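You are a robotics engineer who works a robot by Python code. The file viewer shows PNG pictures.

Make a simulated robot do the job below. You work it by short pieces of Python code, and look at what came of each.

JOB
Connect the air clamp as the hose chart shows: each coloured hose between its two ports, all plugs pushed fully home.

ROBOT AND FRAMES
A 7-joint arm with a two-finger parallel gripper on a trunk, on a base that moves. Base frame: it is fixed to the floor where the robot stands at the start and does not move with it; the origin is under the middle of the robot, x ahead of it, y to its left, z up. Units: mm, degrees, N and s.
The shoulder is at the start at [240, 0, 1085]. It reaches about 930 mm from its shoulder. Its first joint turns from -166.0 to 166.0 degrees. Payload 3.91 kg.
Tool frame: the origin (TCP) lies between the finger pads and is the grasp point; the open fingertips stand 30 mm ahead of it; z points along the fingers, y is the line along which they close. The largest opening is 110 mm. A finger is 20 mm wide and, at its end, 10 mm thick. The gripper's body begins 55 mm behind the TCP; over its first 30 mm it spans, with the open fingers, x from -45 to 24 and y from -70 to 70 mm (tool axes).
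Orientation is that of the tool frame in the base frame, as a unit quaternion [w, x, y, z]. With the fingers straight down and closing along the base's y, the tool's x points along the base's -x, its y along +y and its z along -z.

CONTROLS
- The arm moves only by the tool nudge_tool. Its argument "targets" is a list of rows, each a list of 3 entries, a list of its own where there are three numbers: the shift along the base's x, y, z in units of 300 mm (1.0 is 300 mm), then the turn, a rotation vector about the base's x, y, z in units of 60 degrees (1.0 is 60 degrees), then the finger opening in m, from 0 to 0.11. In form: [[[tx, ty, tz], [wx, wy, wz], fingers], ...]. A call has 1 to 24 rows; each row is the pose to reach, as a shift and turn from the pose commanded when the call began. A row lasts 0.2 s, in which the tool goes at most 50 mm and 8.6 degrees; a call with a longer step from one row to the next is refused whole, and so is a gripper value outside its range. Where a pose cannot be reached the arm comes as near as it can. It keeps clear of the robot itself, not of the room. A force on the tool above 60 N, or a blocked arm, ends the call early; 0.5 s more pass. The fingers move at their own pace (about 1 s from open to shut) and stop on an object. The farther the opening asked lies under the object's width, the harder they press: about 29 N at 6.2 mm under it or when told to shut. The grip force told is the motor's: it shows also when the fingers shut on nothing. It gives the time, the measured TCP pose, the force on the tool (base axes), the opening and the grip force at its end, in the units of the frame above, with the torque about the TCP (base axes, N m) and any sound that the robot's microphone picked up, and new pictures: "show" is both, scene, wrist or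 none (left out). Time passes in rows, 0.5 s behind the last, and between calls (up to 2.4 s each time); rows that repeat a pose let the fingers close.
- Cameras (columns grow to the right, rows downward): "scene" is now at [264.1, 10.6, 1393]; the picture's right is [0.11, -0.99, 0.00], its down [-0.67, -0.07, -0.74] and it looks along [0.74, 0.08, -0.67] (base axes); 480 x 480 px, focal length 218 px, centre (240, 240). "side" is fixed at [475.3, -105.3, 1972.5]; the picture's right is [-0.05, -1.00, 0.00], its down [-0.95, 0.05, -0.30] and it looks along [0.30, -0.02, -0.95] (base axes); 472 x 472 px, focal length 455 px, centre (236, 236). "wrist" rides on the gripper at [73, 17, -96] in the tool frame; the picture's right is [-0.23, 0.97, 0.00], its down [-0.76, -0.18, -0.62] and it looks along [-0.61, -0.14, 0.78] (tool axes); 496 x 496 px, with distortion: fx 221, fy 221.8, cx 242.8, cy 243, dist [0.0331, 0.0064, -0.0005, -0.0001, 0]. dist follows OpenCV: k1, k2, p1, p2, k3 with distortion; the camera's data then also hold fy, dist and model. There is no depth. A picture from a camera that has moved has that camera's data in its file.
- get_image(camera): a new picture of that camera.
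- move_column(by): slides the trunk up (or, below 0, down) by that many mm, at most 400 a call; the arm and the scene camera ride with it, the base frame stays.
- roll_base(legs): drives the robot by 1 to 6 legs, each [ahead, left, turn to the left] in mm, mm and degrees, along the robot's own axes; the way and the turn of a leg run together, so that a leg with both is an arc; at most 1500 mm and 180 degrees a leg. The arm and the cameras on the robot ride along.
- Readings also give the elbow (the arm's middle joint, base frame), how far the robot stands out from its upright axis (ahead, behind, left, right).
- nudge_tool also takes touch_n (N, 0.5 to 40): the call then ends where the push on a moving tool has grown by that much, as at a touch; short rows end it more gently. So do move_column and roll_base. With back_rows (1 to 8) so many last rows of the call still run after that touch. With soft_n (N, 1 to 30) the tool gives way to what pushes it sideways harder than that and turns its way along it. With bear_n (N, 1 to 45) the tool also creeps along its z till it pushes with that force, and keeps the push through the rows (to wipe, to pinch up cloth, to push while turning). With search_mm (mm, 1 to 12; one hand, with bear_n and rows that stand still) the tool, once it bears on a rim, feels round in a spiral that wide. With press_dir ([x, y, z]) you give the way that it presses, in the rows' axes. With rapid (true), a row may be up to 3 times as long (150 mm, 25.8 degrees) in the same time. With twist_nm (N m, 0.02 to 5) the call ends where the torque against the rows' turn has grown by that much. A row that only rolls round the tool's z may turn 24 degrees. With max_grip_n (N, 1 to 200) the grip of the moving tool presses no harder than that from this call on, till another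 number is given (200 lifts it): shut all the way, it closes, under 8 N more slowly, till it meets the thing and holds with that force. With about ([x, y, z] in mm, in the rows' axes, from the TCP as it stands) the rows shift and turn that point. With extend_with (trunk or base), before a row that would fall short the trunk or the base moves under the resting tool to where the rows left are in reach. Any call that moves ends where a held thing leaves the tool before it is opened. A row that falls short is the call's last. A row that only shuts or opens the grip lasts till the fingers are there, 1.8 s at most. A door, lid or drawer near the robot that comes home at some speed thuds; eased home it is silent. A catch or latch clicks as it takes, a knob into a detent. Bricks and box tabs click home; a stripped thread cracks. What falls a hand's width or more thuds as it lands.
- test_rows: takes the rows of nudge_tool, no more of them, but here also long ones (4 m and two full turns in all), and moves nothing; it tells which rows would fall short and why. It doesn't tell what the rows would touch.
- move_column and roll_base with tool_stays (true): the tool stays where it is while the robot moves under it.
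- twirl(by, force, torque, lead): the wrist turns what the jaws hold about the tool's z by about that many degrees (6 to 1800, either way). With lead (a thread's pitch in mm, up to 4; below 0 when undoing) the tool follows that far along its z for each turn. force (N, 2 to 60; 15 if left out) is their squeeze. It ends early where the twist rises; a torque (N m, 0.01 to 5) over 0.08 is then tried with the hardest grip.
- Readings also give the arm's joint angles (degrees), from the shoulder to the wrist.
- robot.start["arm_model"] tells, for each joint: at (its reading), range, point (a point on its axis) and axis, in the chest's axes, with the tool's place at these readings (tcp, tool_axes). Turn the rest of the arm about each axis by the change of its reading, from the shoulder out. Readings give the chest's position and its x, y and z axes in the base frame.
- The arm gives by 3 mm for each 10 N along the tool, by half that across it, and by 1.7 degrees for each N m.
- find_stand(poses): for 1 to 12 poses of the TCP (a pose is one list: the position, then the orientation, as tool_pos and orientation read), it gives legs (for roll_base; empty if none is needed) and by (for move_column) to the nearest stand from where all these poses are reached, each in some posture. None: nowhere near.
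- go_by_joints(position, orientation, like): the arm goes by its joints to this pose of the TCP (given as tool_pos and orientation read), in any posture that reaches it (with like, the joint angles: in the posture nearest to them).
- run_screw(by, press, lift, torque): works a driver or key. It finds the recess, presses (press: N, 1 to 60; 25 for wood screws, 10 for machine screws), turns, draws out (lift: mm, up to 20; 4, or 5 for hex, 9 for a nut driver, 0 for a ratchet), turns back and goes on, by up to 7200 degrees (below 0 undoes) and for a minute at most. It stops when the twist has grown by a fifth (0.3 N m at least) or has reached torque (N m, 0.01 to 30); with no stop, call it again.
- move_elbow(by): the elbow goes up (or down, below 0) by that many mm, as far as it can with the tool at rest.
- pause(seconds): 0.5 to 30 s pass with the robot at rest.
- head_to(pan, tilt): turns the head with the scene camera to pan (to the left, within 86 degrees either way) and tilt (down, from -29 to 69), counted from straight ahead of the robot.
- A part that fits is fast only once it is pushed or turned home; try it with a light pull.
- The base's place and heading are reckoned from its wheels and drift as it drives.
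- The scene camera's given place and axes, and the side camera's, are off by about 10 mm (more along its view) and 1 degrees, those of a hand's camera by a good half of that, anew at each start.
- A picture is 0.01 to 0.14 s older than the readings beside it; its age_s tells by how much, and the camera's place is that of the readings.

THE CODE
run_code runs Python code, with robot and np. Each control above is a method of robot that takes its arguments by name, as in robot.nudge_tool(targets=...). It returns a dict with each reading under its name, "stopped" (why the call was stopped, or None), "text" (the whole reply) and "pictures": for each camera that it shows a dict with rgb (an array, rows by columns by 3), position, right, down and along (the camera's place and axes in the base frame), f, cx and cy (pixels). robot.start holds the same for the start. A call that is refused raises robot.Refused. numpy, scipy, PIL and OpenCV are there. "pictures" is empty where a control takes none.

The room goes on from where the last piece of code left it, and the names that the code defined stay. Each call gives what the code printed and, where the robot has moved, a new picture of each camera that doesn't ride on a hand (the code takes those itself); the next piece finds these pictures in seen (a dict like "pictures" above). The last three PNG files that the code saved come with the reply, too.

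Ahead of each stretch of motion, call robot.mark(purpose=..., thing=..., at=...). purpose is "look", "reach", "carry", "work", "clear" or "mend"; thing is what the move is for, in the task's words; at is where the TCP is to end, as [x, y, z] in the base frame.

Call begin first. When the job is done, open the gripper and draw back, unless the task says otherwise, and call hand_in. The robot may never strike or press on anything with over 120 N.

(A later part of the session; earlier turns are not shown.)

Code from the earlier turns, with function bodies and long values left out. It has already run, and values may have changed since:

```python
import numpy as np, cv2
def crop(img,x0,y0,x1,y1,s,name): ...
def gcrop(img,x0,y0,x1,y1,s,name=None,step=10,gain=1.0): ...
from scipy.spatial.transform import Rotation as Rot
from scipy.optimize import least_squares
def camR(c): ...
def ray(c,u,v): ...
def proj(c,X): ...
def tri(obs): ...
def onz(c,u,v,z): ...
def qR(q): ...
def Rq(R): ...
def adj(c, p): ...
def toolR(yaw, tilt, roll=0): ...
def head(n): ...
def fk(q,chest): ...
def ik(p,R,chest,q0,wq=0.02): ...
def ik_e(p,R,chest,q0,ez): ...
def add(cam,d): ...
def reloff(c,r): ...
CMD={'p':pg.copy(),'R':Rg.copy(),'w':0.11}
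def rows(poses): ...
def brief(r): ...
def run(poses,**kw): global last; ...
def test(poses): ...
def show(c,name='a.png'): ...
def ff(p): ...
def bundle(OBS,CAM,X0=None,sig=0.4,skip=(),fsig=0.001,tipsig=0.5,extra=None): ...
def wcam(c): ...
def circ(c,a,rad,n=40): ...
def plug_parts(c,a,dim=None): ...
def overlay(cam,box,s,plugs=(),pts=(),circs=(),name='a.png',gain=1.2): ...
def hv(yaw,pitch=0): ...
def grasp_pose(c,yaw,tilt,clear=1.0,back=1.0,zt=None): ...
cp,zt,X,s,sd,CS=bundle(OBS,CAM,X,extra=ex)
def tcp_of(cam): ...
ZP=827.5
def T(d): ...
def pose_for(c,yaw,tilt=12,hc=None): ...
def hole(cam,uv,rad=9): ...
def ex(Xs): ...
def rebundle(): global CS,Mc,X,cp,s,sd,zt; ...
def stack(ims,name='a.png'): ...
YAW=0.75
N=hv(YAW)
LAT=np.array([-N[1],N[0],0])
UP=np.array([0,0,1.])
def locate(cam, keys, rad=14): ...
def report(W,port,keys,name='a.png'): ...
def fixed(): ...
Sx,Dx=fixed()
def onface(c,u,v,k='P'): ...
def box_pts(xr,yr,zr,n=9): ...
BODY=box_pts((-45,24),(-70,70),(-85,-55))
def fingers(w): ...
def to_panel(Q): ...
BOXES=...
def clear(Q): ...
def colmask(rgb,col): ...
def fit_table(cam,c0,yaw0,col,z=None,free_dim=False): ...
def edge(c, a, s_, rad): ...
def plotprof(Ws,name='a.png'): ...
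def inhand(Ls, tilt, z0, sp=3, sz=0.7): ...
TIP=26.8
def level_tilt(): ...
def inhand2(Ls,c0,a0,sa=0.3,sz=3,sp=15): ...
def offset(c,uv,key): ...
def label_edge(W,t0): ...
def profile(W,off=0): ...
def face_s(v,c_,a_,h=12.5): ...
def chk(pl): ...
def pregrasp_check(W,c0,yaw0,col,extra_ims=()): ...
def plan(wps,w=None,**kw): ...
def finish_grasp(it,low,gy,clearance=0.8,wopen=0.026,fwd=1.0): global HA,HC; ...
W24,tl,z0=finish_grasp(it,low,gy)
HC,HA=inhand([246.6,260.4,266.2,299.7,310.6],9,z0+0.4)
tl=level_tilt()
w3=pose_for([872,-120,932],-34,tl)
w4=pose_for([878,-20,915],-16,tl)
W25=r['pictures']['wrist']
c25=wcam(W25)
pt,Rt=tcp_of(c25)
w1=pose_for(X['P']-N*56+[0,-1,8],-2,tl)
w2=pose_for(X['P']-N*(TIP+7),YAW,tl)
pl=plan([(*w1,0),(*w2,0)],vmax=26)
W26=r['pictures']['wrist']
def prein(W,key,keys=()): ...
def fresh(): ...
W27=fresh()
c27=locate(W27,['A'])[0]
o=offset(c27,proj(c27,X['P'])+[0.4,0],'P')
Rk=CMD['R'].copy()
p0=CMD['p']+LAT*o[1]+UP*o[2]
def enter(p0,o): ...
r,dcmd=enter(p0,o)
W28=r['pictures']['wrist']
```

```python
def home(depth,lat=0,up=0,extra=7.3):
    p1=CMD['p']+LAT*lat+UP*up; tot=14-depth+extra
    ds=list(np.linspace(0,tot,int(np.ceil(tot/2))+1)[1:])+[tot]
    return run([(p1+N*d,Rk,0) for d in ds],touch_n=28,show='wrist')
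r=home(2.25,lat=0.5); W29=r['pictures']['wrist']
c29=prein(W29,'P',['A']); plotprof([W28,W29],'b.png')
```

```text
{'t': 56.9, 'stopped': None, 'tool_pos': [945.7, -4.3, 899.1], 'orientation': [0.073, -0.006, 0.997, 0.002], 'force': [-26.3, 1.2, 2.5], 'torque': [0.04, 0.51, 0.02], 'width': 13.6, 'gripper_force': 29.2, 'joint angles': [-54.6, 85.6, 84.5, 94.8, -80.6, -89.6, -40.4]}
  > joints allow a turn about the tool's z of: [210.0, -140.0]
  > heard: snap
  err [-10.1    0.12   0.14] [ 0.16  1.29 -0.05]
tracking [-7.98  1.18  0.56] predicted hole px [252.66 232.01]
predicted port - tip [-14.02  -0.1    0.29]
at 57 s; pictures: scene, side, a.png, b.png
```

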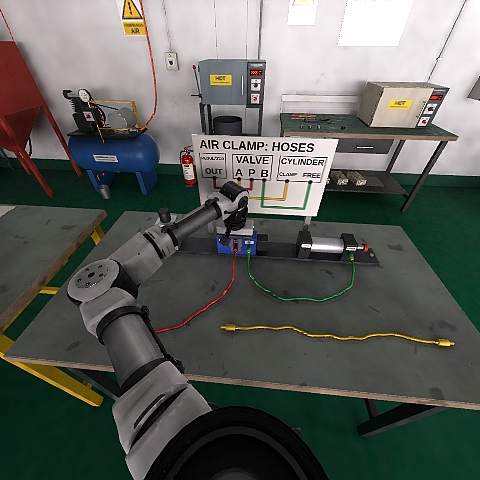

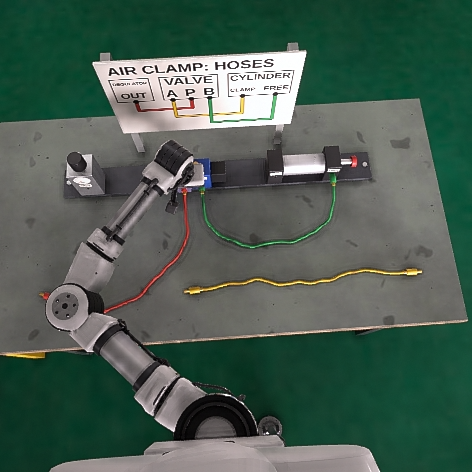

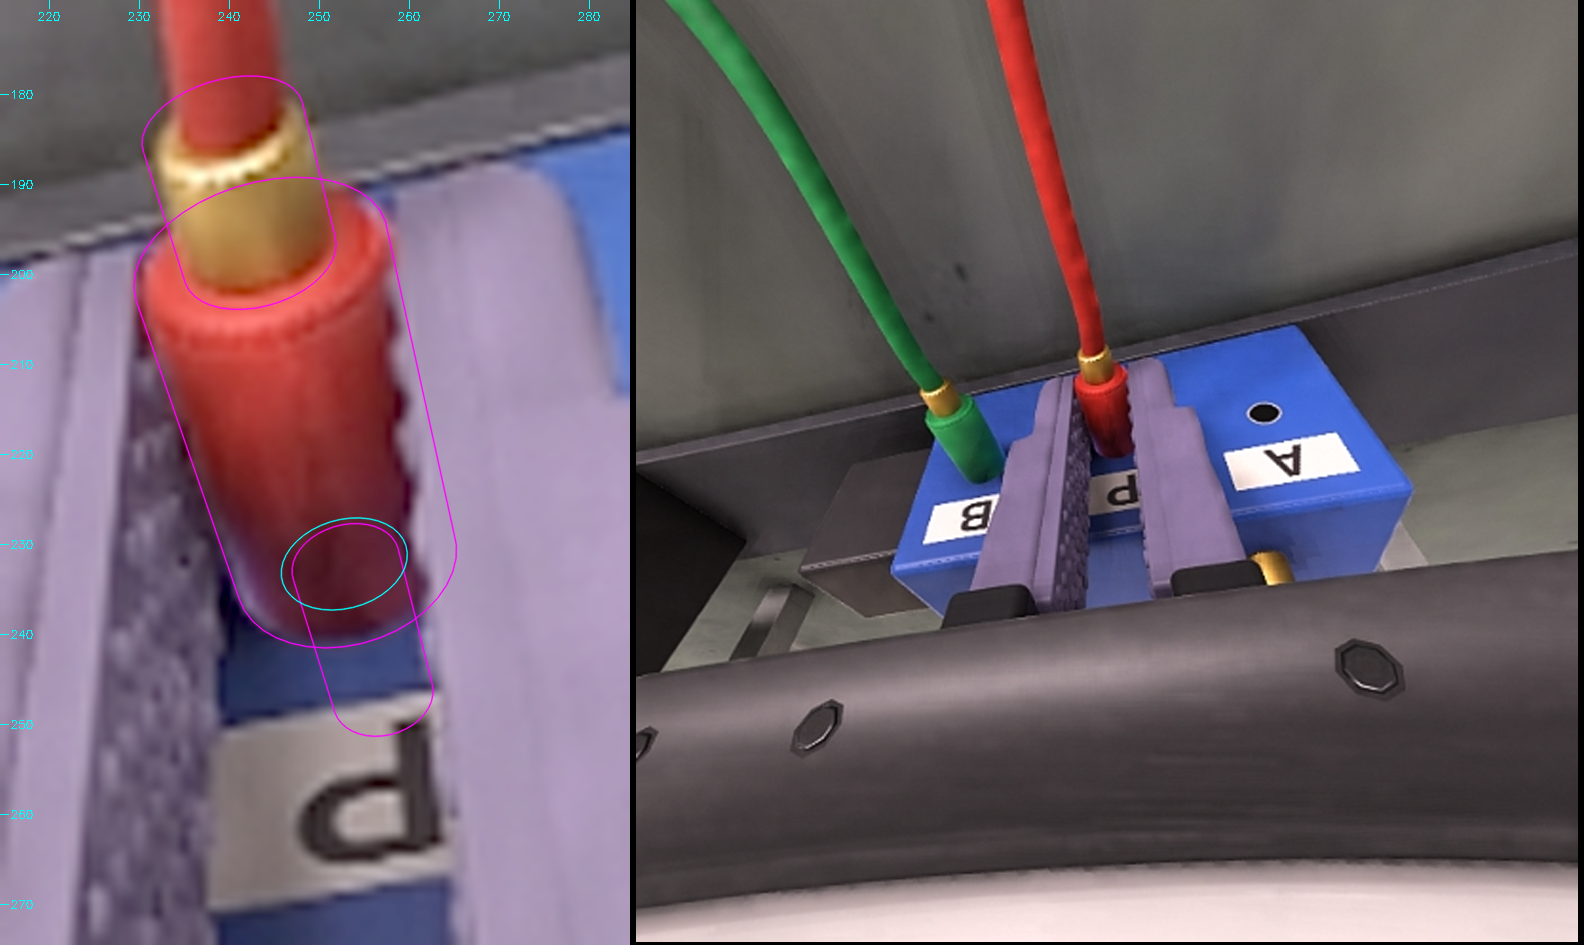

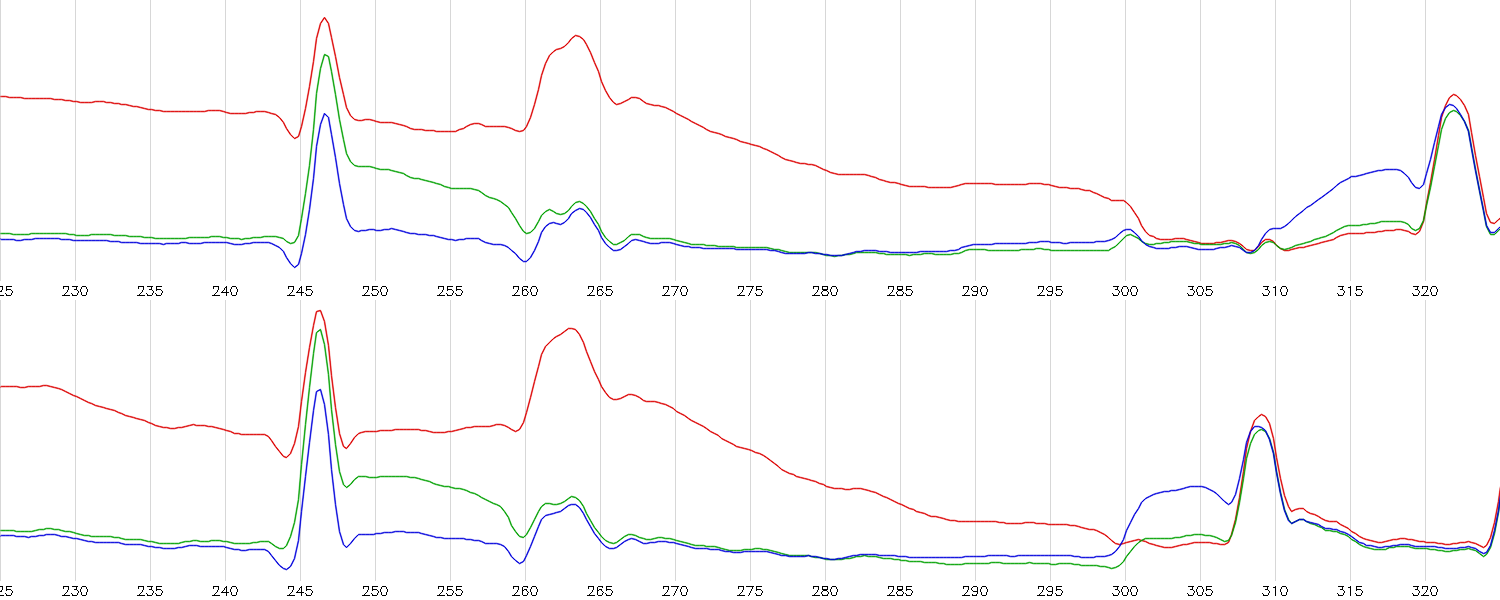

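```python
def pull(d):
    p2=CMD['p'].copy()
    return run([(p2-N*a,Rk,0) for a in [d*0.4,d*0.78,d]],show='wrist')
r=pull(10.8); W30=r['pictures']['wrist']
c30=prein(W30,'P',['A']); plotprof([W29,W30],'b.png')
Dn=robot.get_image(camera='side')['pictures']['side']
gcrop(Dn['rgb'],10,255,130,345,9,'c.png');
```

```text
{'t': 57.7, 'stopped': None, 'tool_pos': [946.5, -4.1, 899.6], 'orientation': [0.085, -0.007, 0.996, 0.002], 'force': [3.6, 1.4, -0.5], 'torque': [0.05, 0.02, 0.06], 'width': 13.6, 'gripper_force': 28.9, 'joint angles': [-55.6, 85.3, 84.3, 96.7, -79.4, -88.8, -41.2]}
  > joints allow a turn about the tool's z of: [210.0, -140.0]
  err [1.5  0.47 0.64] [ 0.16 -0.09  0.07]
tracking [ 2.05  1.31 -0.04] predicted hole px [252.72 232.31]
predicted port - tip [-13.88  -0.06   0.05]
at 58 s; pictures: scene, side, a.png, b.png, c.png
```

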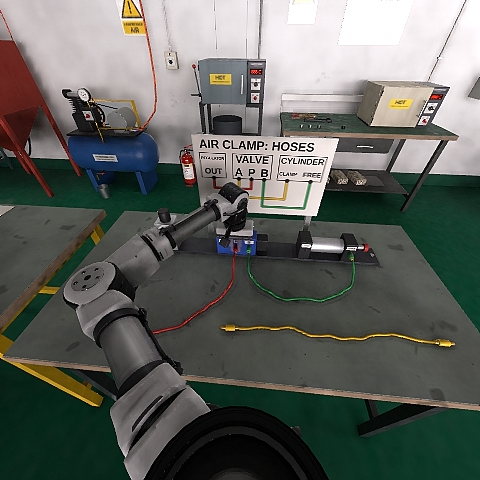

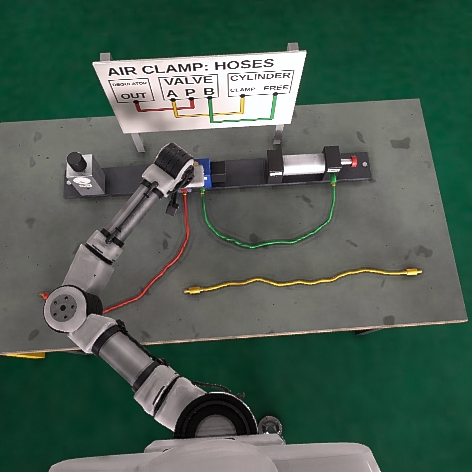

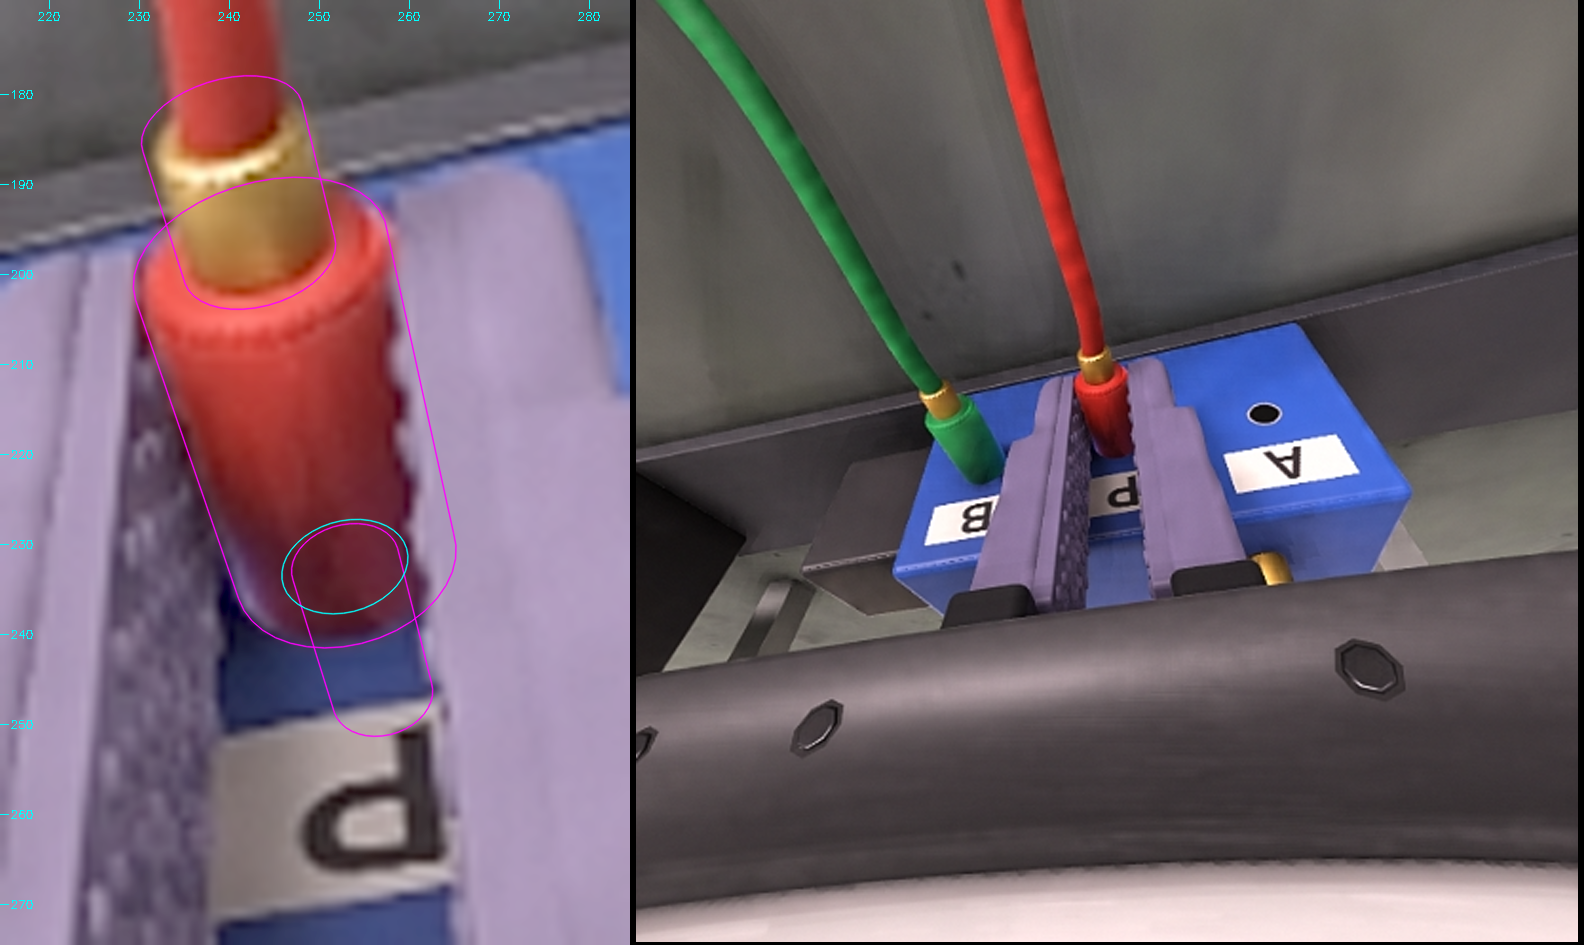

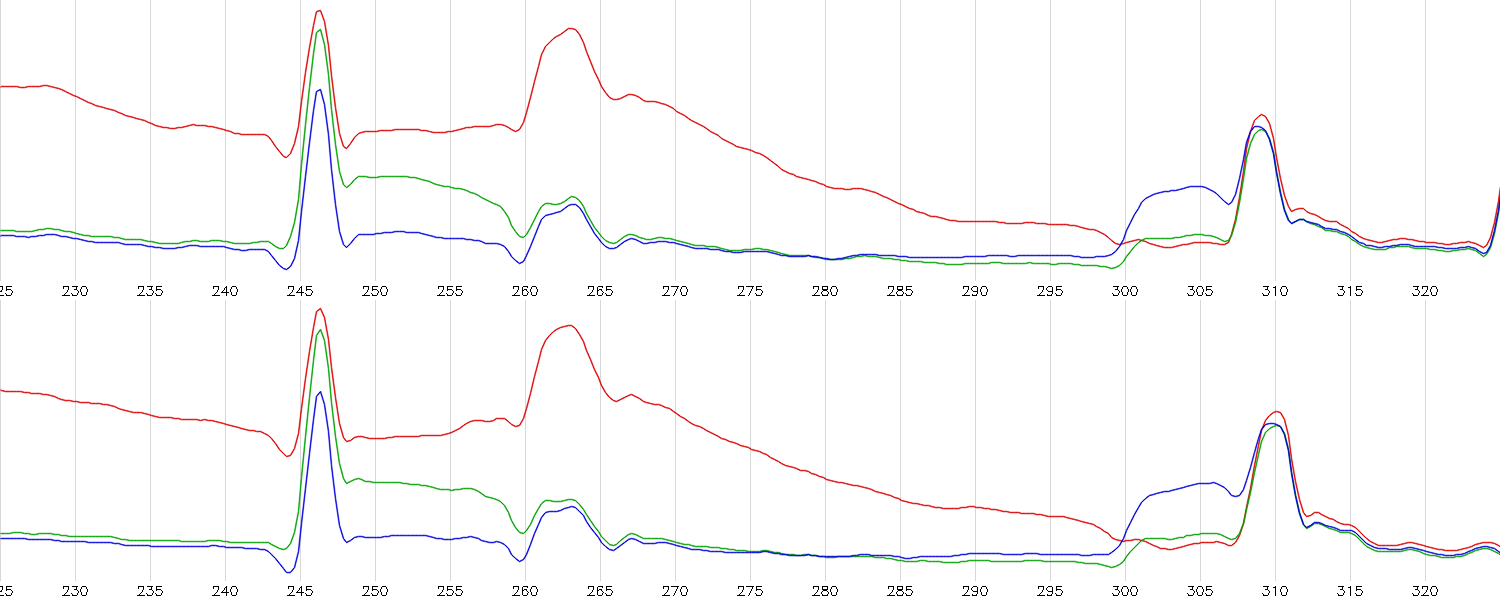

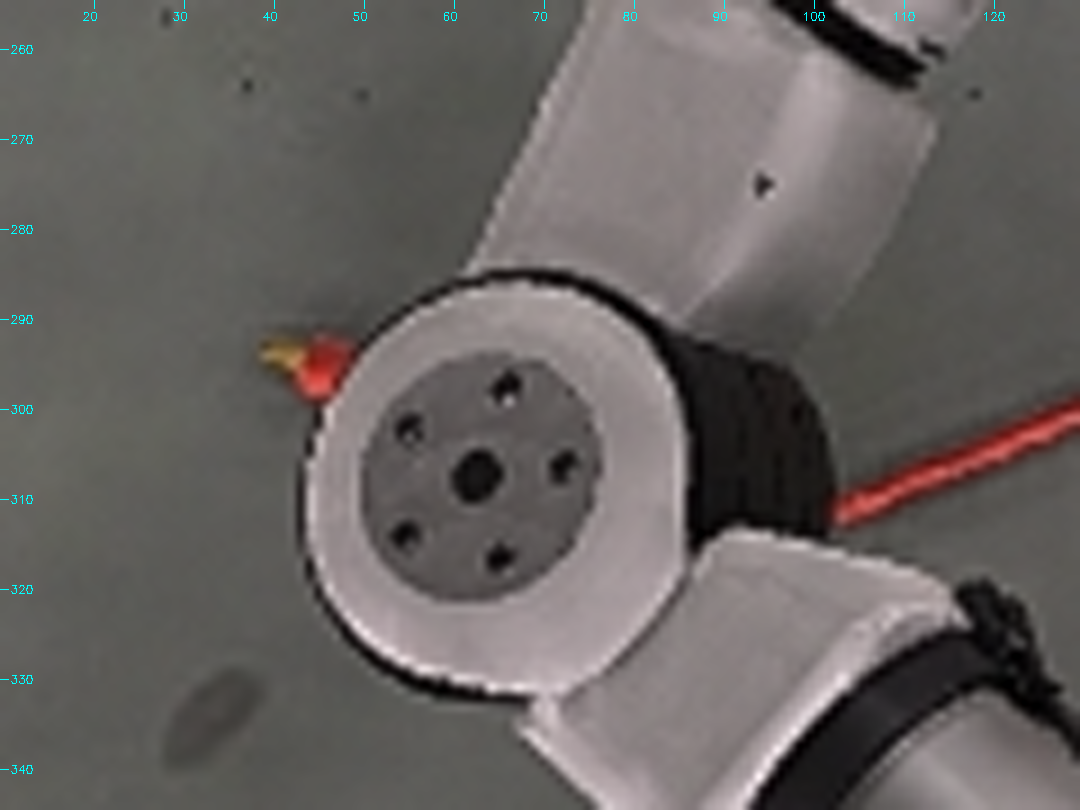

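```python
tL=onface(CS['W2'],168,209,'OUT'); tR=onface(CS['W2'],122,189.5,'OUT'); print(tL,tR,onface(CS['W3'],38,203,'OUT'))
zt_=(tL[2]+tR[2])/2
kb=np.array([onz(CS['W2'],u,v,zt_) for u,v in [(125.5,208),(130,204.6),(136,203.5),(143,205),(150,209),(153,213)]]); print(to_panel(kb))
f=lambda x:np.linalg.norm(to_panel(kb)[:,:2]-x[:2],axis=1)-x[2]
print(least_squares(f,[30,247,16]).x)
print('knob top',T({'S2':(163,208.7),'D0':(74.5,158.5)}))
BOXES['reg']=((0,60),(216,278),(830,zt_+1))
rt=onz(Dx,38.7,293.5,ZP); rf=onz(Dx,43.6,295.2,ZP); ry=np.degrees(np.arctan2(*(rt-rf)[[1,0]])); rb=rt-hv(ry)*26.5; print(rt,rb,ry)
for th in [12,15,17,20]:
    R=toolR(YAW,th-1.3); p=X['OUT']-N*12.75-R@[-1.5,0,25.6]; print(th,clear(BODY@R.T+p),clear(fingers(14)@R.T+p))
```

```text
[962.34 276.1  948.75] [963.12 216.44 948.04] [962.35 275.48 948.85]
[[ 30.54 228.12 948.39]
 [ 20.71 231.34 948.39]
 [ 14.27 237.24 948.39]
 [ 11.89 245.65 948.39]
 [ 14.17 255.79 948.39]
 [ 19.63 261.79 948.39]]
[ 30.38 246.77  18.52]
knob top (array([991. , 243.5, 988.2]), [array([-0.3,  0. ]), array([ 0.4, -0.2])])
[701.9  373.79 827.5 ] [692.09 349.18 827.5 ] 68.25682326261914
12 {'reg': 9.4, 'knob': -3.1} {'reg': 3.5}
15 {'reg': 11.5, 'knob': 1.5} {'reg': 3.4}
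17 {'reg': 12.2, 'knob': 4.6} {'reg': 3.3}
20 {'reg': 13.8, 'knob': 9.3} {'reg': 3.2}
at 58 s; pictures: none, as the robot has not moved
```

```python
BOXES['plugP']=((-110,0),(-11,5),(840,882.5))
def release(thing,fwd=3.3,w=0.028,up=16):
    pc=CMD['p']+N*fwd; Rc=CMD['R'].copy()
    robot.mark(purpose='clear',thing=thing,at=(pc-Rc[:,2]*up).tolist())
    return run([(pc,Rc,0.0),(pc,Rc,0.0),(pc,Rc,w),(pc-Rc[:,2]*up-N*2,Rc,w)],show='wrist')
r=release('red hose plug at valve port P'); W31=r['pictures']['wrist']
pG,RG=grasp_pose(rb,ry,17,clear=0.3,back=1.5)
pl=plan([(CMD['p']+[-16,8,22],toolR(4,10),0.04),(np.array([790,200,945.]),toolR(40,14),0.04),(pG-RG[:,2]*45,RG,0.04)],vmax=42); chk(pl); test(pl)
robot.mark(purpose='reach',thing='red hose, left plug',at=pG.tolist())
r=run(pl,show='wrist'); W32=r['pictures']['wrist']
im0=overlay(locate(W31,['A'])[0],(150,150,300,280),6,[(X['P']-N*12.75,N),(X['B']-N*12.75,N)],name=None,gain=1.5)
stack([im0,overlay(wcam(W32),(0,0,496,496),2,[(rb,hv(ry))],name=None)])
```

```text
{'t': 59.3, 'stopped': None, 'tool_pos': [941.9, -2.5, 914.5], 'orientation': [0.086, -0.007, 0.996, 0.001], 'force': [0.3, -0.4, -0.9], 'torque': [-0.03, -0.01, 0.02], 'width': 27.6, 'gripper_force': 0.1, 'joint angles': [-56.1, 86.9, 83.6, 97.4, -81.2, -89.4, -41.5]}
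  > joints allow a turn about the tool's z of: [210.0, -140.0]
  err [-1.72  2.08 -0.24] [ 0.05 -0.21  0.06]
[932.   1. 933.] body {} fing {'valve': 17.4, 'plugB': 22.4, 'plugP': 21.2} cam {}
[905.  24. 940.] body {} fing {} cam {}
[880.  57. 942.] body {} fing {} cam {}
[858.  91. 944.] body {} fing {} cam {}
[838. 126. 944.] body {} fing {} cam {}
[816. 161. 945.] body {} fing {} cam {}
[794. 195. 945.] body {} fing {} cam {}
[769. 227. 942.] body {} fing {} cam {}
[744. 258. 932.] body {} fing {} cam {}
[719. 288. 918.] body {} fing {} cam {}
[695. 316. 902.] body {} fing {} cam {}
[684. 329. 895.] body {} fing {} cam {}
12 every row is in reach
{'t': 62.1, 'stopped': None, 'tool_pos': [682.7, 326.6, 894.7], 'orientation': [0.123, -0.554, 0.819, 0.084], 'force': [0.3, -0.3, -1.0], 'torque': [-0.03, 0.0, 0.0], 'width': 39.6, 'gripper_force': 0.0, 'joint angles': [-109.1, 83.2, 85.6, 115.9, -69.4, -92.3, -73.2]}
  > joints allow a turn about the tool's z of: [250.0, -110.0]
  err [-1.2  -2.06 -0.16] [ 0.15  0.02 -0.09]
at 62 s; pictures: scene, side, a.png
```

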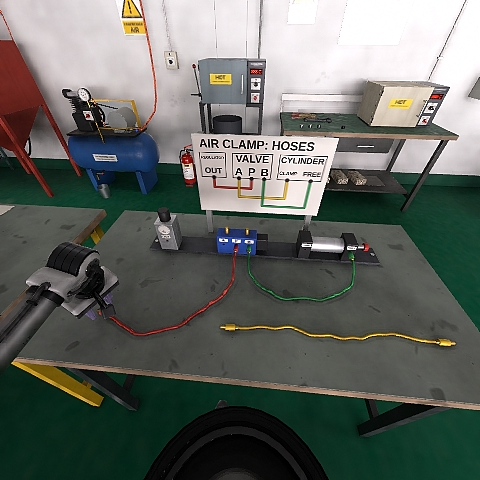

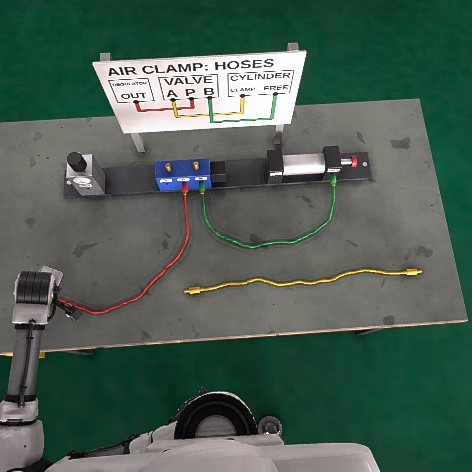

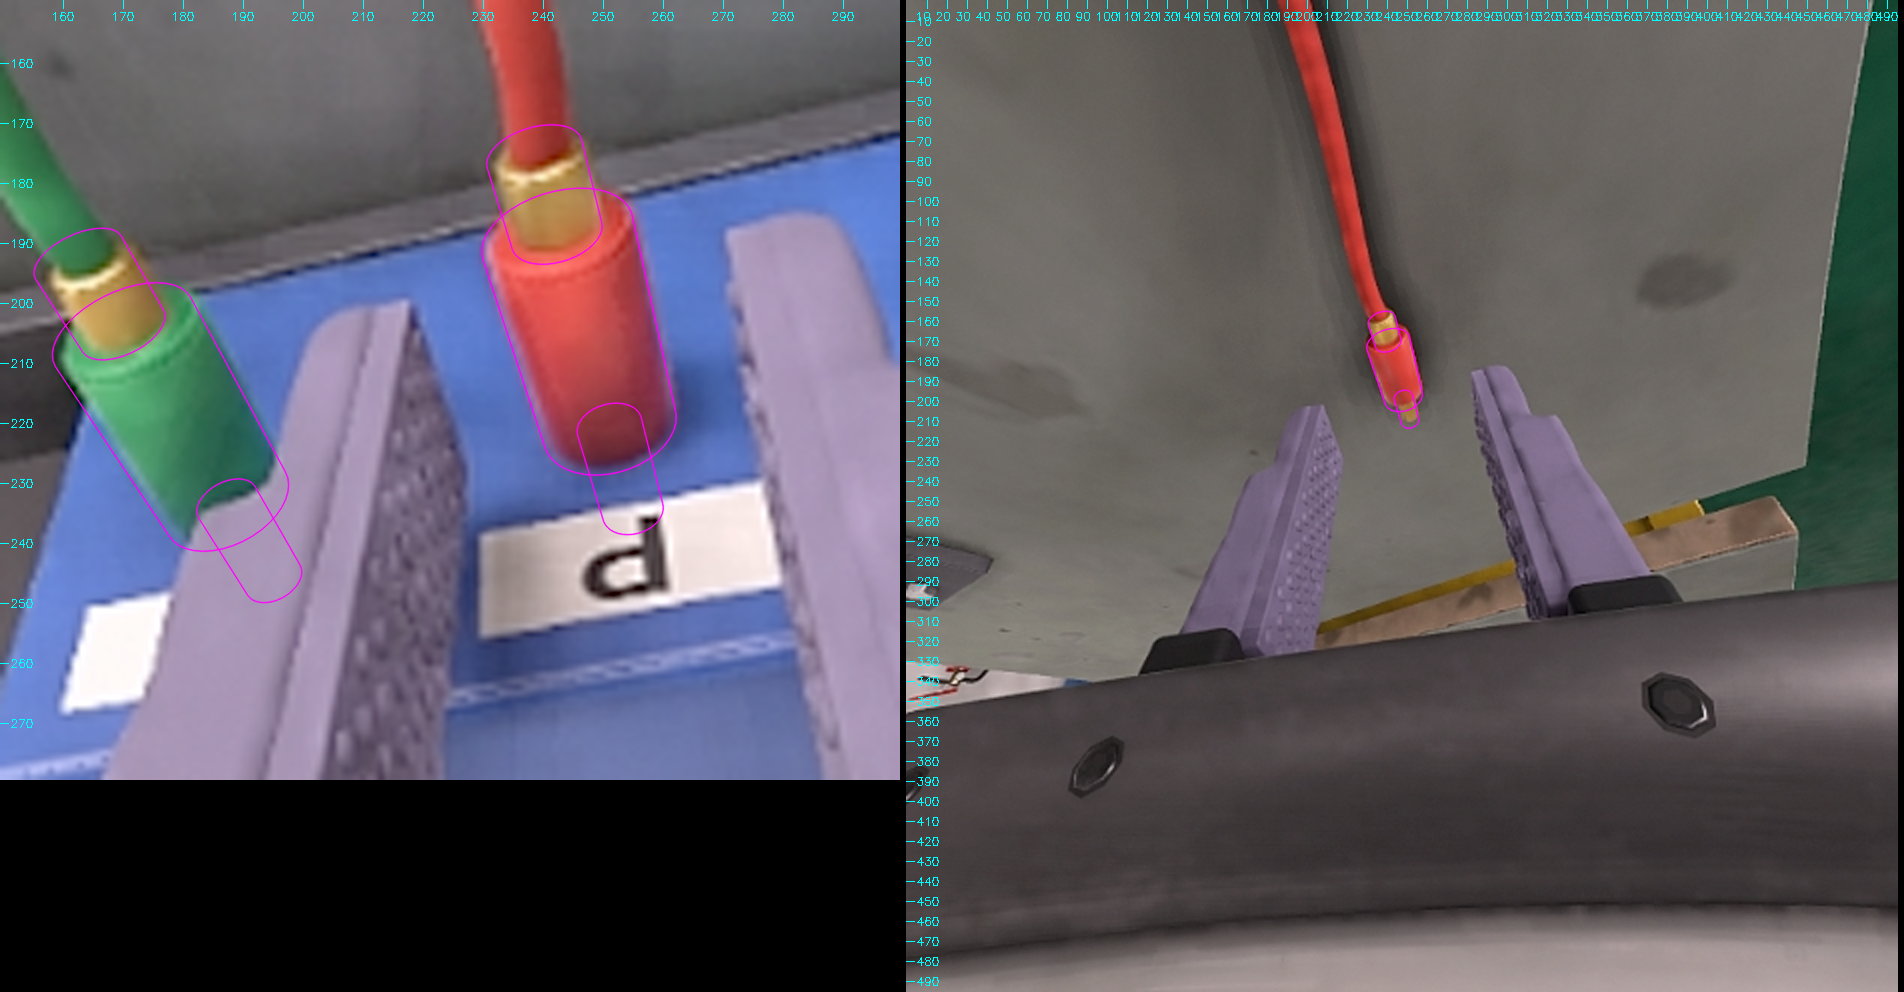

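```python
g,gy,it,low=pregrasp_check(W32,rb,ry,'r')
def deep_grasp(it,low,dyaw,fwd=1.3,wopen=0.028,over=0.6):
    R0=CMD['R'].copy(); pa=CMD['p'].copy(); tilt=np.degrees(np.arccos(-R0[2,2]))
    R_=Rot.from_euler('z',dyaw,degrees=True).as_matrix()@R0
    plug=pa+R0@it   # plug in the commanded frame
    zc=it[2]-(low+(it[0]+fwd)*R0[2,0])/(-R0[2,2])  # plug depth in the fingers when the tips reach the table
    pe=plug-R_@[-fwd,0,zc]; z=R_[:,2]
    dist=(pe-pa)@z
    if dist>14: run(plan([(pe-z*7,R_,wopen)],vmax=25))
    ds=[-4.5,-2.5,-1,over]
    r=run([(pe+z*d,R_,wopen) for d in ds],touch_n=3)
    if r['stopped']:
        CMD['R']=R_.copy(); CMD['p']=pe+z*float(np.clip((np.array(r['tool_pos'])-pe)@z,-2.5,over))
    p=CMD['p'].copy()
    r=run([(p,R_,0.0),(p,R_,0.0)],show='wrist'); W=r['pictures']['wrist']
    pt,Rt=tcp_of(wcam(W)); z0=(pt[2]-ZP)/(-Rt[2,2]); print('tilt',tilt,'z0 camera',z0,'z0 at table',zc+fwd*np.tan(np.radians(tilt))*-1)
    return W,tilt,z0
hy=np.degrees(np.arctan2(-CMD['R'][1,0],-CMD['R'][0,0]))
W33,tl,z0=deep_grasp(it,low,gy-hy)
plotprof([W33],'a.png'); gcrop(W33['rgb'],200,160,300,270,8,'b.png');
```

```text
plug [691.22 347.81 827.5 ] 70.8 cost 38.6 tracking [-2.75 -0.51 -0.37] [-1.2  -2.06 -0.16]
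plug in tool [-1.5  -2.2  70.48] lowest corner 43.0 hand yaw 68.2
{'t': 63.1, 'stopped': None, 'tool_pos': [691.7, 337.5, 858.4], 'orientation': [0.118, -0.574, 0.805, 0.086], 'force': [-0.3, 0.2, -0.5], 'torque': [-0.03, 0.0, -0.02], 'width': 27.3, 'gripper_force': 0.0, 'joint angles': [-107.6, 80.3, 88.8, 112.6, -65.2, -90.6, -74.8]}
  > joints allow a turn about the tool's z of: [250.0, -110.0]
  err [ 1.13 -0.67 -0.19] [-0.13  0.23  0.22]
{'t': 64.7, 'stopped': "stopped in row 4: the force on the tool changed by as much as was asked; the commanded pose now lies on the row's line, as far along as the tool got", 'tool_pos': [691.9, 341.1, 851.4], 'orientation': [0.119, -0.574, 0.805, 0.086], 'force': [-0.9, 0.6, -0.3], 'torque': [0.06, -0.01, 0.01], 'width': 27.6, 'gripper_force': 0.0, 'joint angles': [-107.5, 79.7, 89.3, 112.0, -64.4, -90.0, -74.5]}
  > joints allow a turn about the tool's z of: [250.0, -110.0]
  > stopped in row 4: the force on the tool changed by as much as was asked; the commanded pose now lies on the row's line, as far along as the tool got
  err [0.6  0.83 0.08] [-0.07  0.14  0.21]
{'t': 65.7, 'stopped': None, 'tool_pos': [692.0, 341.1, 851.4], 'orientation': [0.119, -0.574, 0.805, 0.086], 'force': [0.2, 0.3, -0.6], 'torque': [-0.01, 0.0, 0.01], 'width': 13.5, 'gripper_force': 29.0, 'joint angles': [-107.5, 79.7, 89.3, 112.0, -64.4, -90.0, -74.5]}
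  > mean force: [-0.09, -0.09, -0.21]
  > joints allow a turn about the tool's z of: [250.0, -110.0]
  err [0.7  0.83 0.08] [-0.07  0.14  0.21]
tilt 16.99999999999999 z0 camera 25.02835604701652 z0 at table 25.099163296828316
at 66 s; pictures: scene, side, a.png, b.png
```

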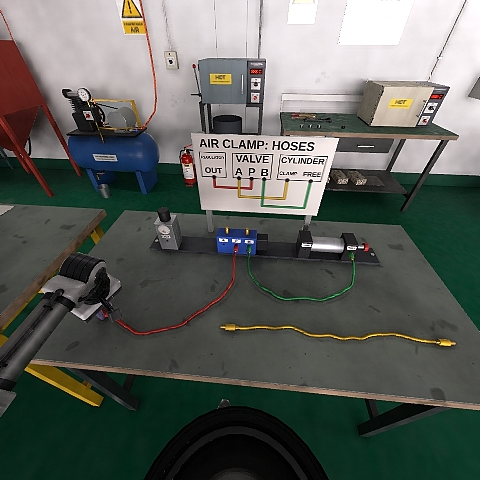

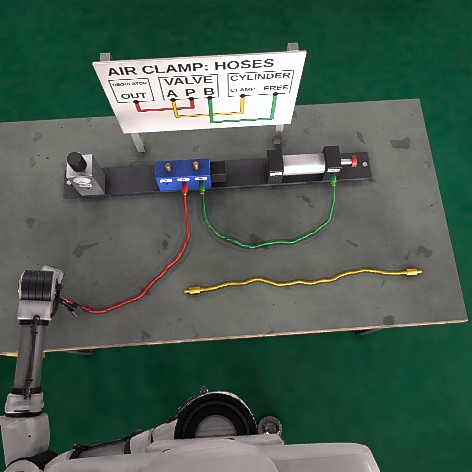

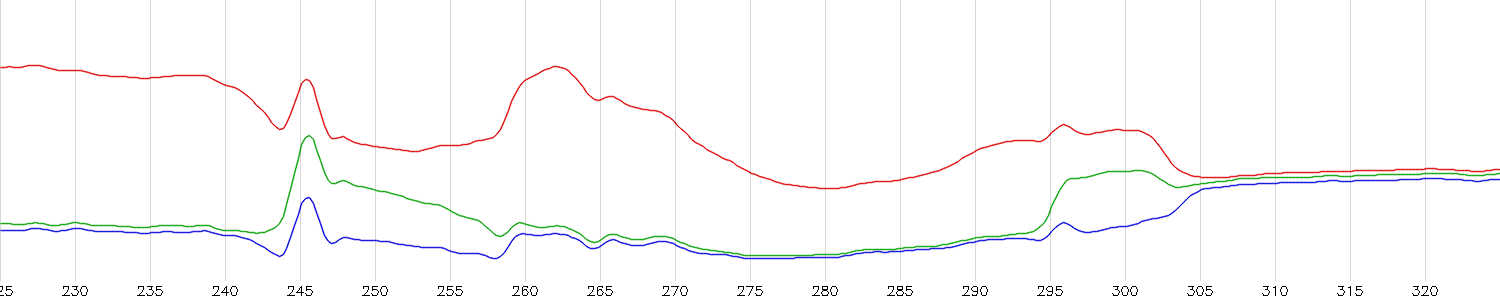

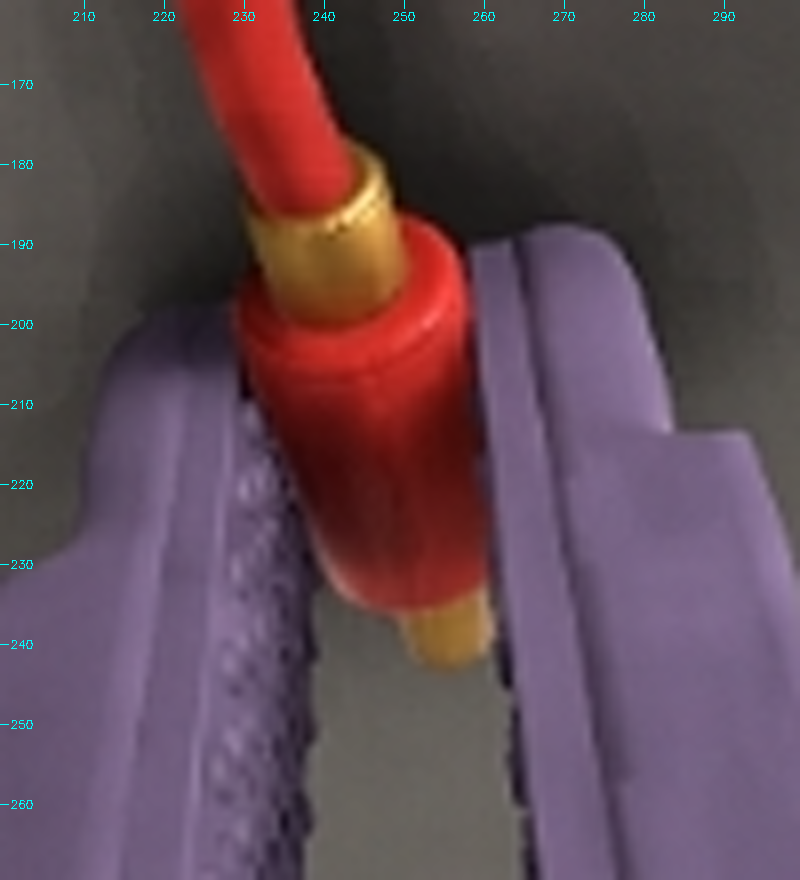

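```python
HC,HA=inhand([245.5,258.5,264.8,295.0,303.2],17,z0+0.2); tl=level_tilt(); print(HC,HA,tl)
w1=pose_for([712,344,858],66,tl); w2=pose_for([800,298,880],34,tl); w3=pose_for(X['OUT']-N*75+[0,5,2],6,tl); w4=pose_for(X['OUT']-N*(TIP+12),YAW,tl)
pl=plan([(*w1,0),(*w2,0),(*w3,0),(*w4,0)],vmax=34); chk(pl); test(pl)
robot.mark(purpose='carry',thing='red hose plug to regulator port OUT',at=pose_for(X['OUT']-N*13,YAW,tl)[0].tolist())
r=run(pl,show='wrist'); W34=r['pictures']['wrist']
c34=prein(W34,'OUT'); plotprof([W33,W34],'b.png')
Sn=robot.get_image(camera='scene')['pictures']['scene']; gcrop(Sn['rgb'],100,170,220,280,8,'c.png',gain=1.3);
```

```text
along,up,pitch [-1.59  0.28 -0.31] res [ 0.23 -0.08 -0.17 -0.1   0.09  0.12 -0.03] sd [0.73 0.64 0.49]
[ 1.44  0.   24.49] [-0.95  0.    0.3 ] 17.313192367710812
[699. 340. 867.] body {} fing {} cam {}
[716. 337. 885.] body {} fing {} cam {}
[734. 330. 893.] body {} fing {} cam {}
[752. 320. 899.] body {} fing {} cam {}
[771. 309. 902.] body {} fing {} cam {}
[791. 297. 904.] body {} fing {} cam {}
[810. 286. 904.] body {} fing {} cam {}
[830. 273. 903.] body {} fing {} cam {}
[851. 261. 902.] body {} fing {} cam {}
[874. 252. 901.] body {} fing {} cam {}
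[904. 247. 899.] body {} fing {} cam {}
[918. 246. 898.] body {'reg': 23.4} fing {} cam {}
12 every row is in reach
{'t': 68.6, 'stopped': None, 'tool_pos': [919.1, 244.4, 899.7], 'orientation': [0.15, -0.005, 0.989, 0.002], 'force': [0.4, -0.5, -0.1], 'torque': [0.04, -0.01, -0.02], 'width': 13.5, 'gripper_force': 29.1, 'joint angles': [-77.2, 84.2, 82.9, 87.2, -80.7, -79.7, -10.1]}
  > joints allow a turn about the tool's z of: [180.0, -180.0]
  err [ 1.09 -1.76  1.35] [ 0.14  0.07 -0.15]
tracking [ 0.21 -0.72 -0.49] predicted hole px [259.74 249.36]
predicted port - tip [11.8   0.73  0.49]
at 69 s; pictures: scene, side, a.png, b.png, c.png
```

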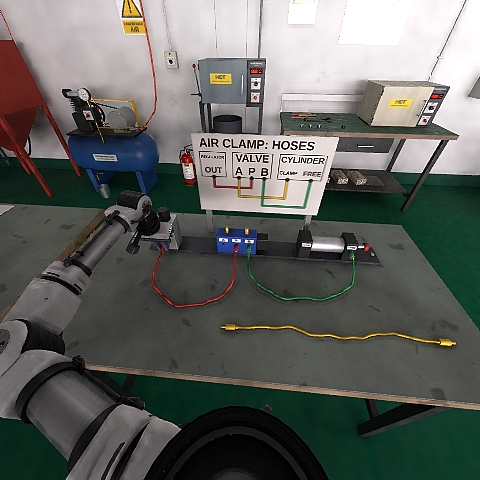

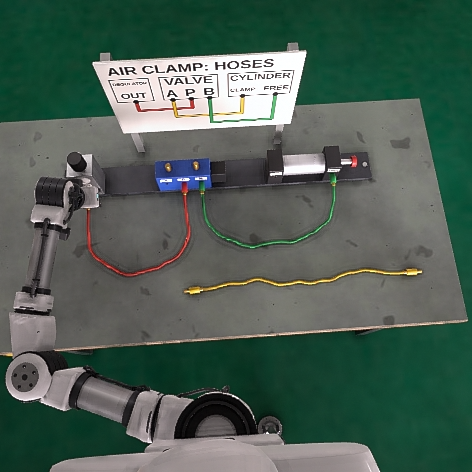

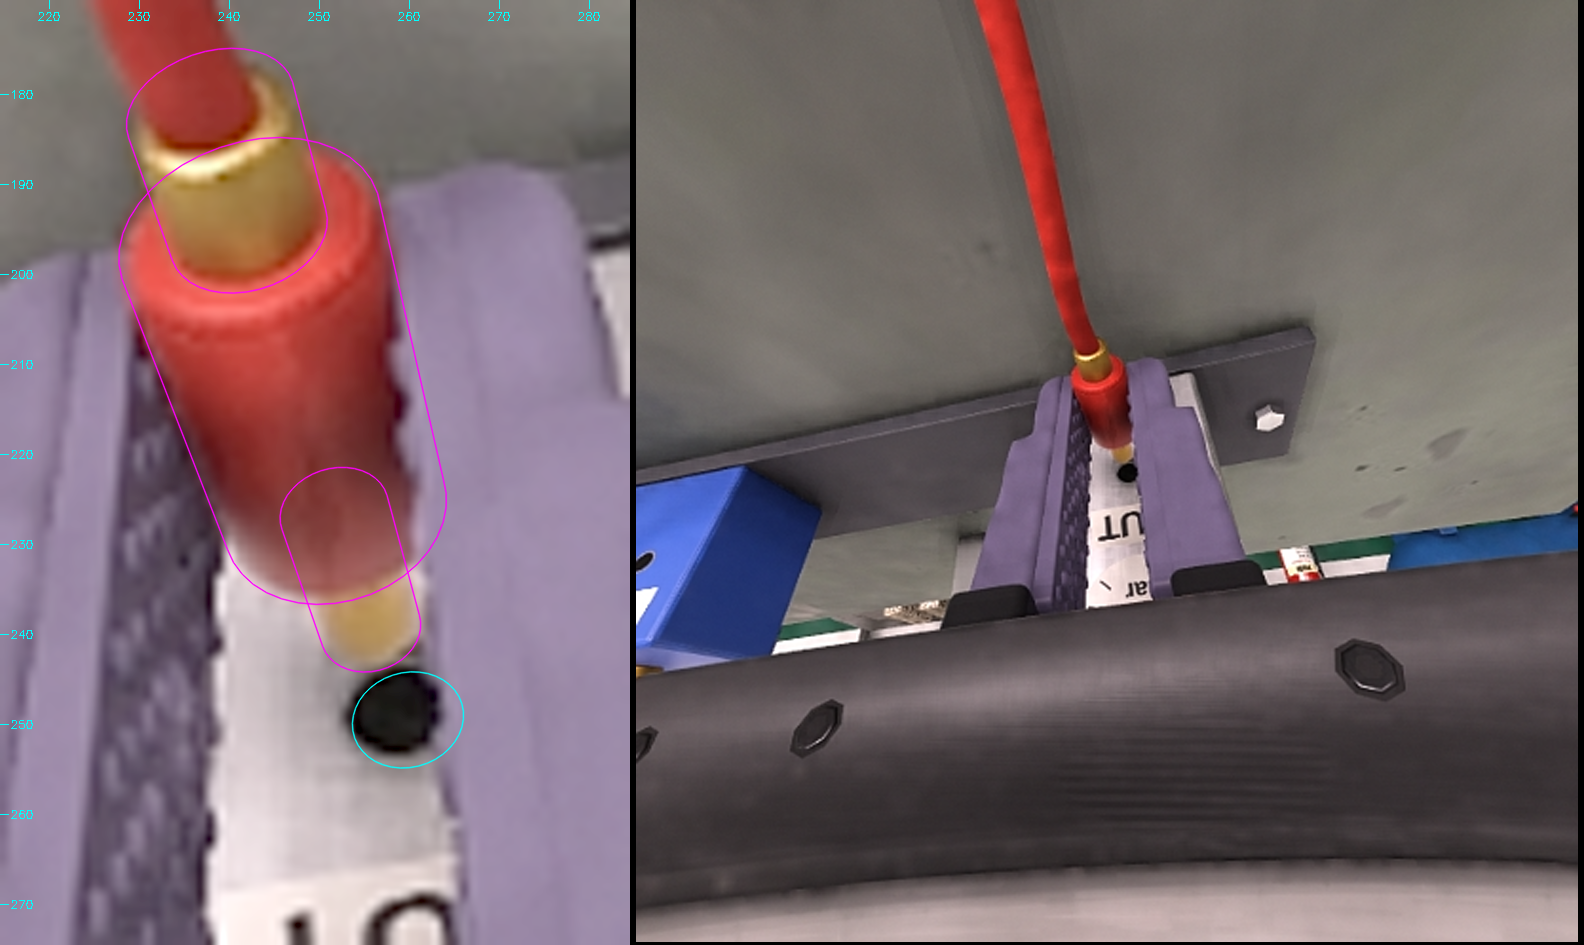

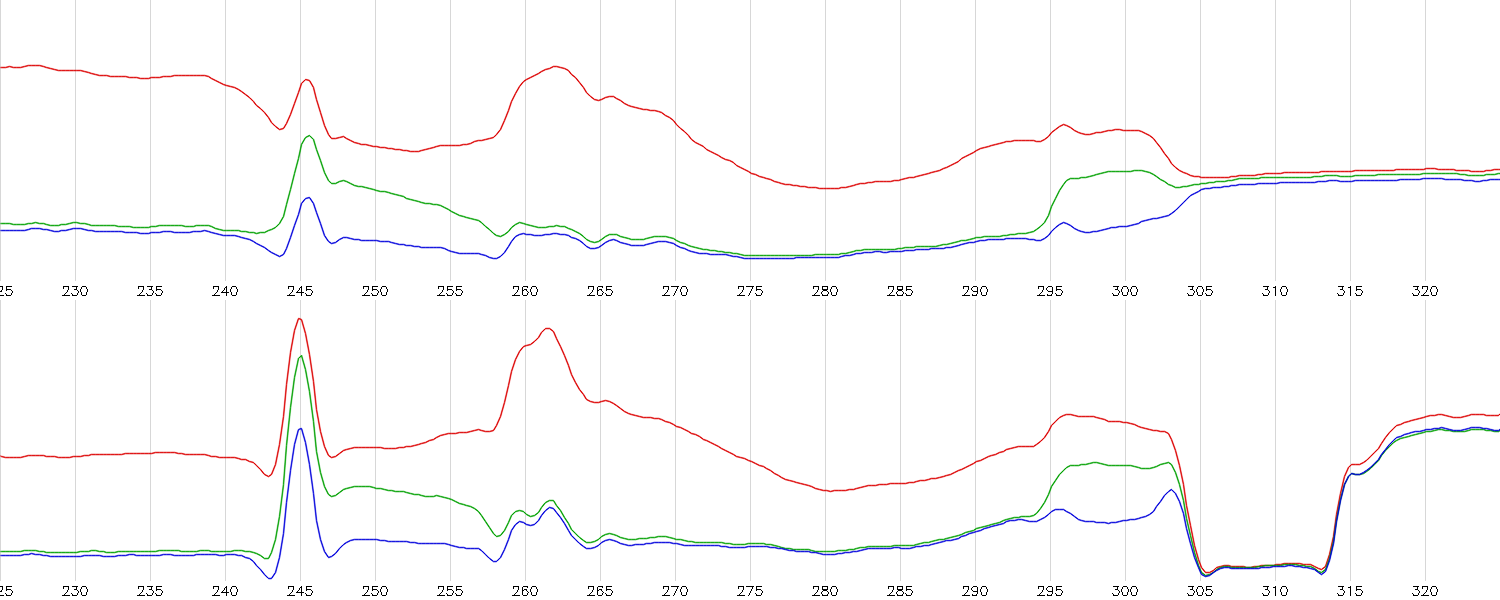

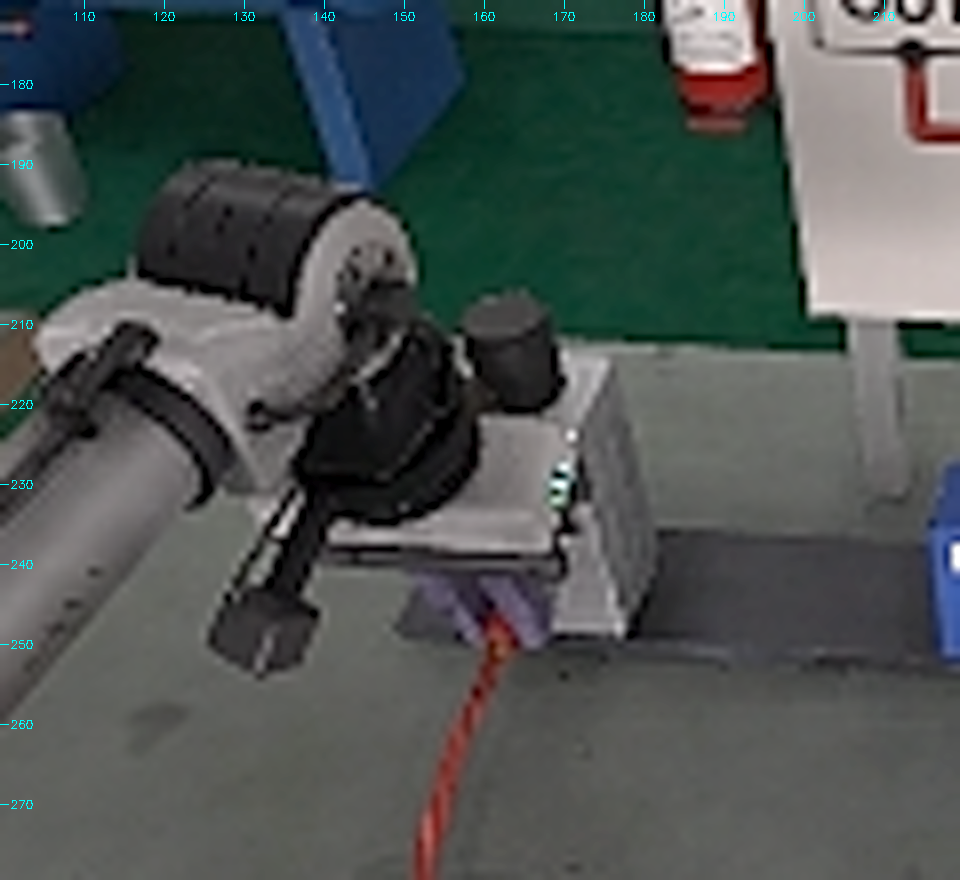

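```python
HC,HA=inhand2([245.0,258.2,264.4,295.0,303.6],HC,HA,sa=0.2); print(HC,HA,level_tilt())
print(np.array(hole(W34,(258.3,248.4),7)[0]))
o=offset(c34,(258.4,248.5),'OUT')
BOXES['knob']=((11.8,48),(229,265),(949,990))
for th in [16,17.3,18.5]:
    R=toolR(YAW,th); p=X['OUT']-N*12.75-R@HC; print(th,clear(BODY@R.T+p),clear(fingers(14)@R.T+p))
Rk=CMD['R'].copy(); p0=CMD['p']+LAT*o[1]+UP*o[2]
robot.mark(purpose='work',thing='red hose plug into regulator port OUT',at=(p0+N*(o[0]+14)).tolist())
ds=[3.5,7]+list(np.arange(9,o[0]+5.8,1.5))
r=run([(p0+N*d,Rk,0) for d in ds],touch_n=8,show='wrist'); W35=r['pictures']['wrist']; print('commanded depth',ds[-1]-o[0])
c35=prein(W35,'OUT'); plotprof([W34,W35],'b.png')
```

```text
along,up,pitch [-0.02 -0.    0.69] res [ 0.24 -0.12 -0.15 -0.02  0.05 -0.02 -0.    0.01] sd [0.2  0.2  0.32]
[ 1.46  0.   24.49] [-0.96  0.    0.29] 16.624395006605994
[258.36 248.52]
port [962.73 245.92 873.66] port - tip (along,lat,up) [11.82 -0.1  -0.71] axis yaw,pitch [0.59 0.68]
16 {'reg': 11.6, 'knob': 1.7} {'reg': 0.1}
17.3 {'reg': 12.3, 'knob': 3.7} {'reg': 0.1}
18.5 {'reg': 12.7, 'knob': 5.6} {'reg': 0.0}
{'t': 70.4, 'stopped': None, 'tool_pos': [932.5, 246.0, 899.6], 'orientation': [0.15, -0.005, 0.989, 0.001], 'force': [-3.4, -1.0, 2.3], 'torque': [-0.03, 0.06, -0.05], 'width': 13.5, 'gripper_force': 29.1, 'joint angles': [-74.7, 84.1, 82.6, 83.7, -80.6, -79.7, -9.1]}
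  > joints allow a turn about the tool's z of: [180.0, -190.0]
  err [-2.01 -0.28  1.96] [ 0.03  0.06 -0.17]
commanded depth 4.683296306574999
tracking [-1.55 -0.2   0.87] predicted hole px [255.33 236.55]
predicted port - tip [-2.91  0.35 -0.45]
at 70 s; pictures: scene, side, a.png, b.png
```

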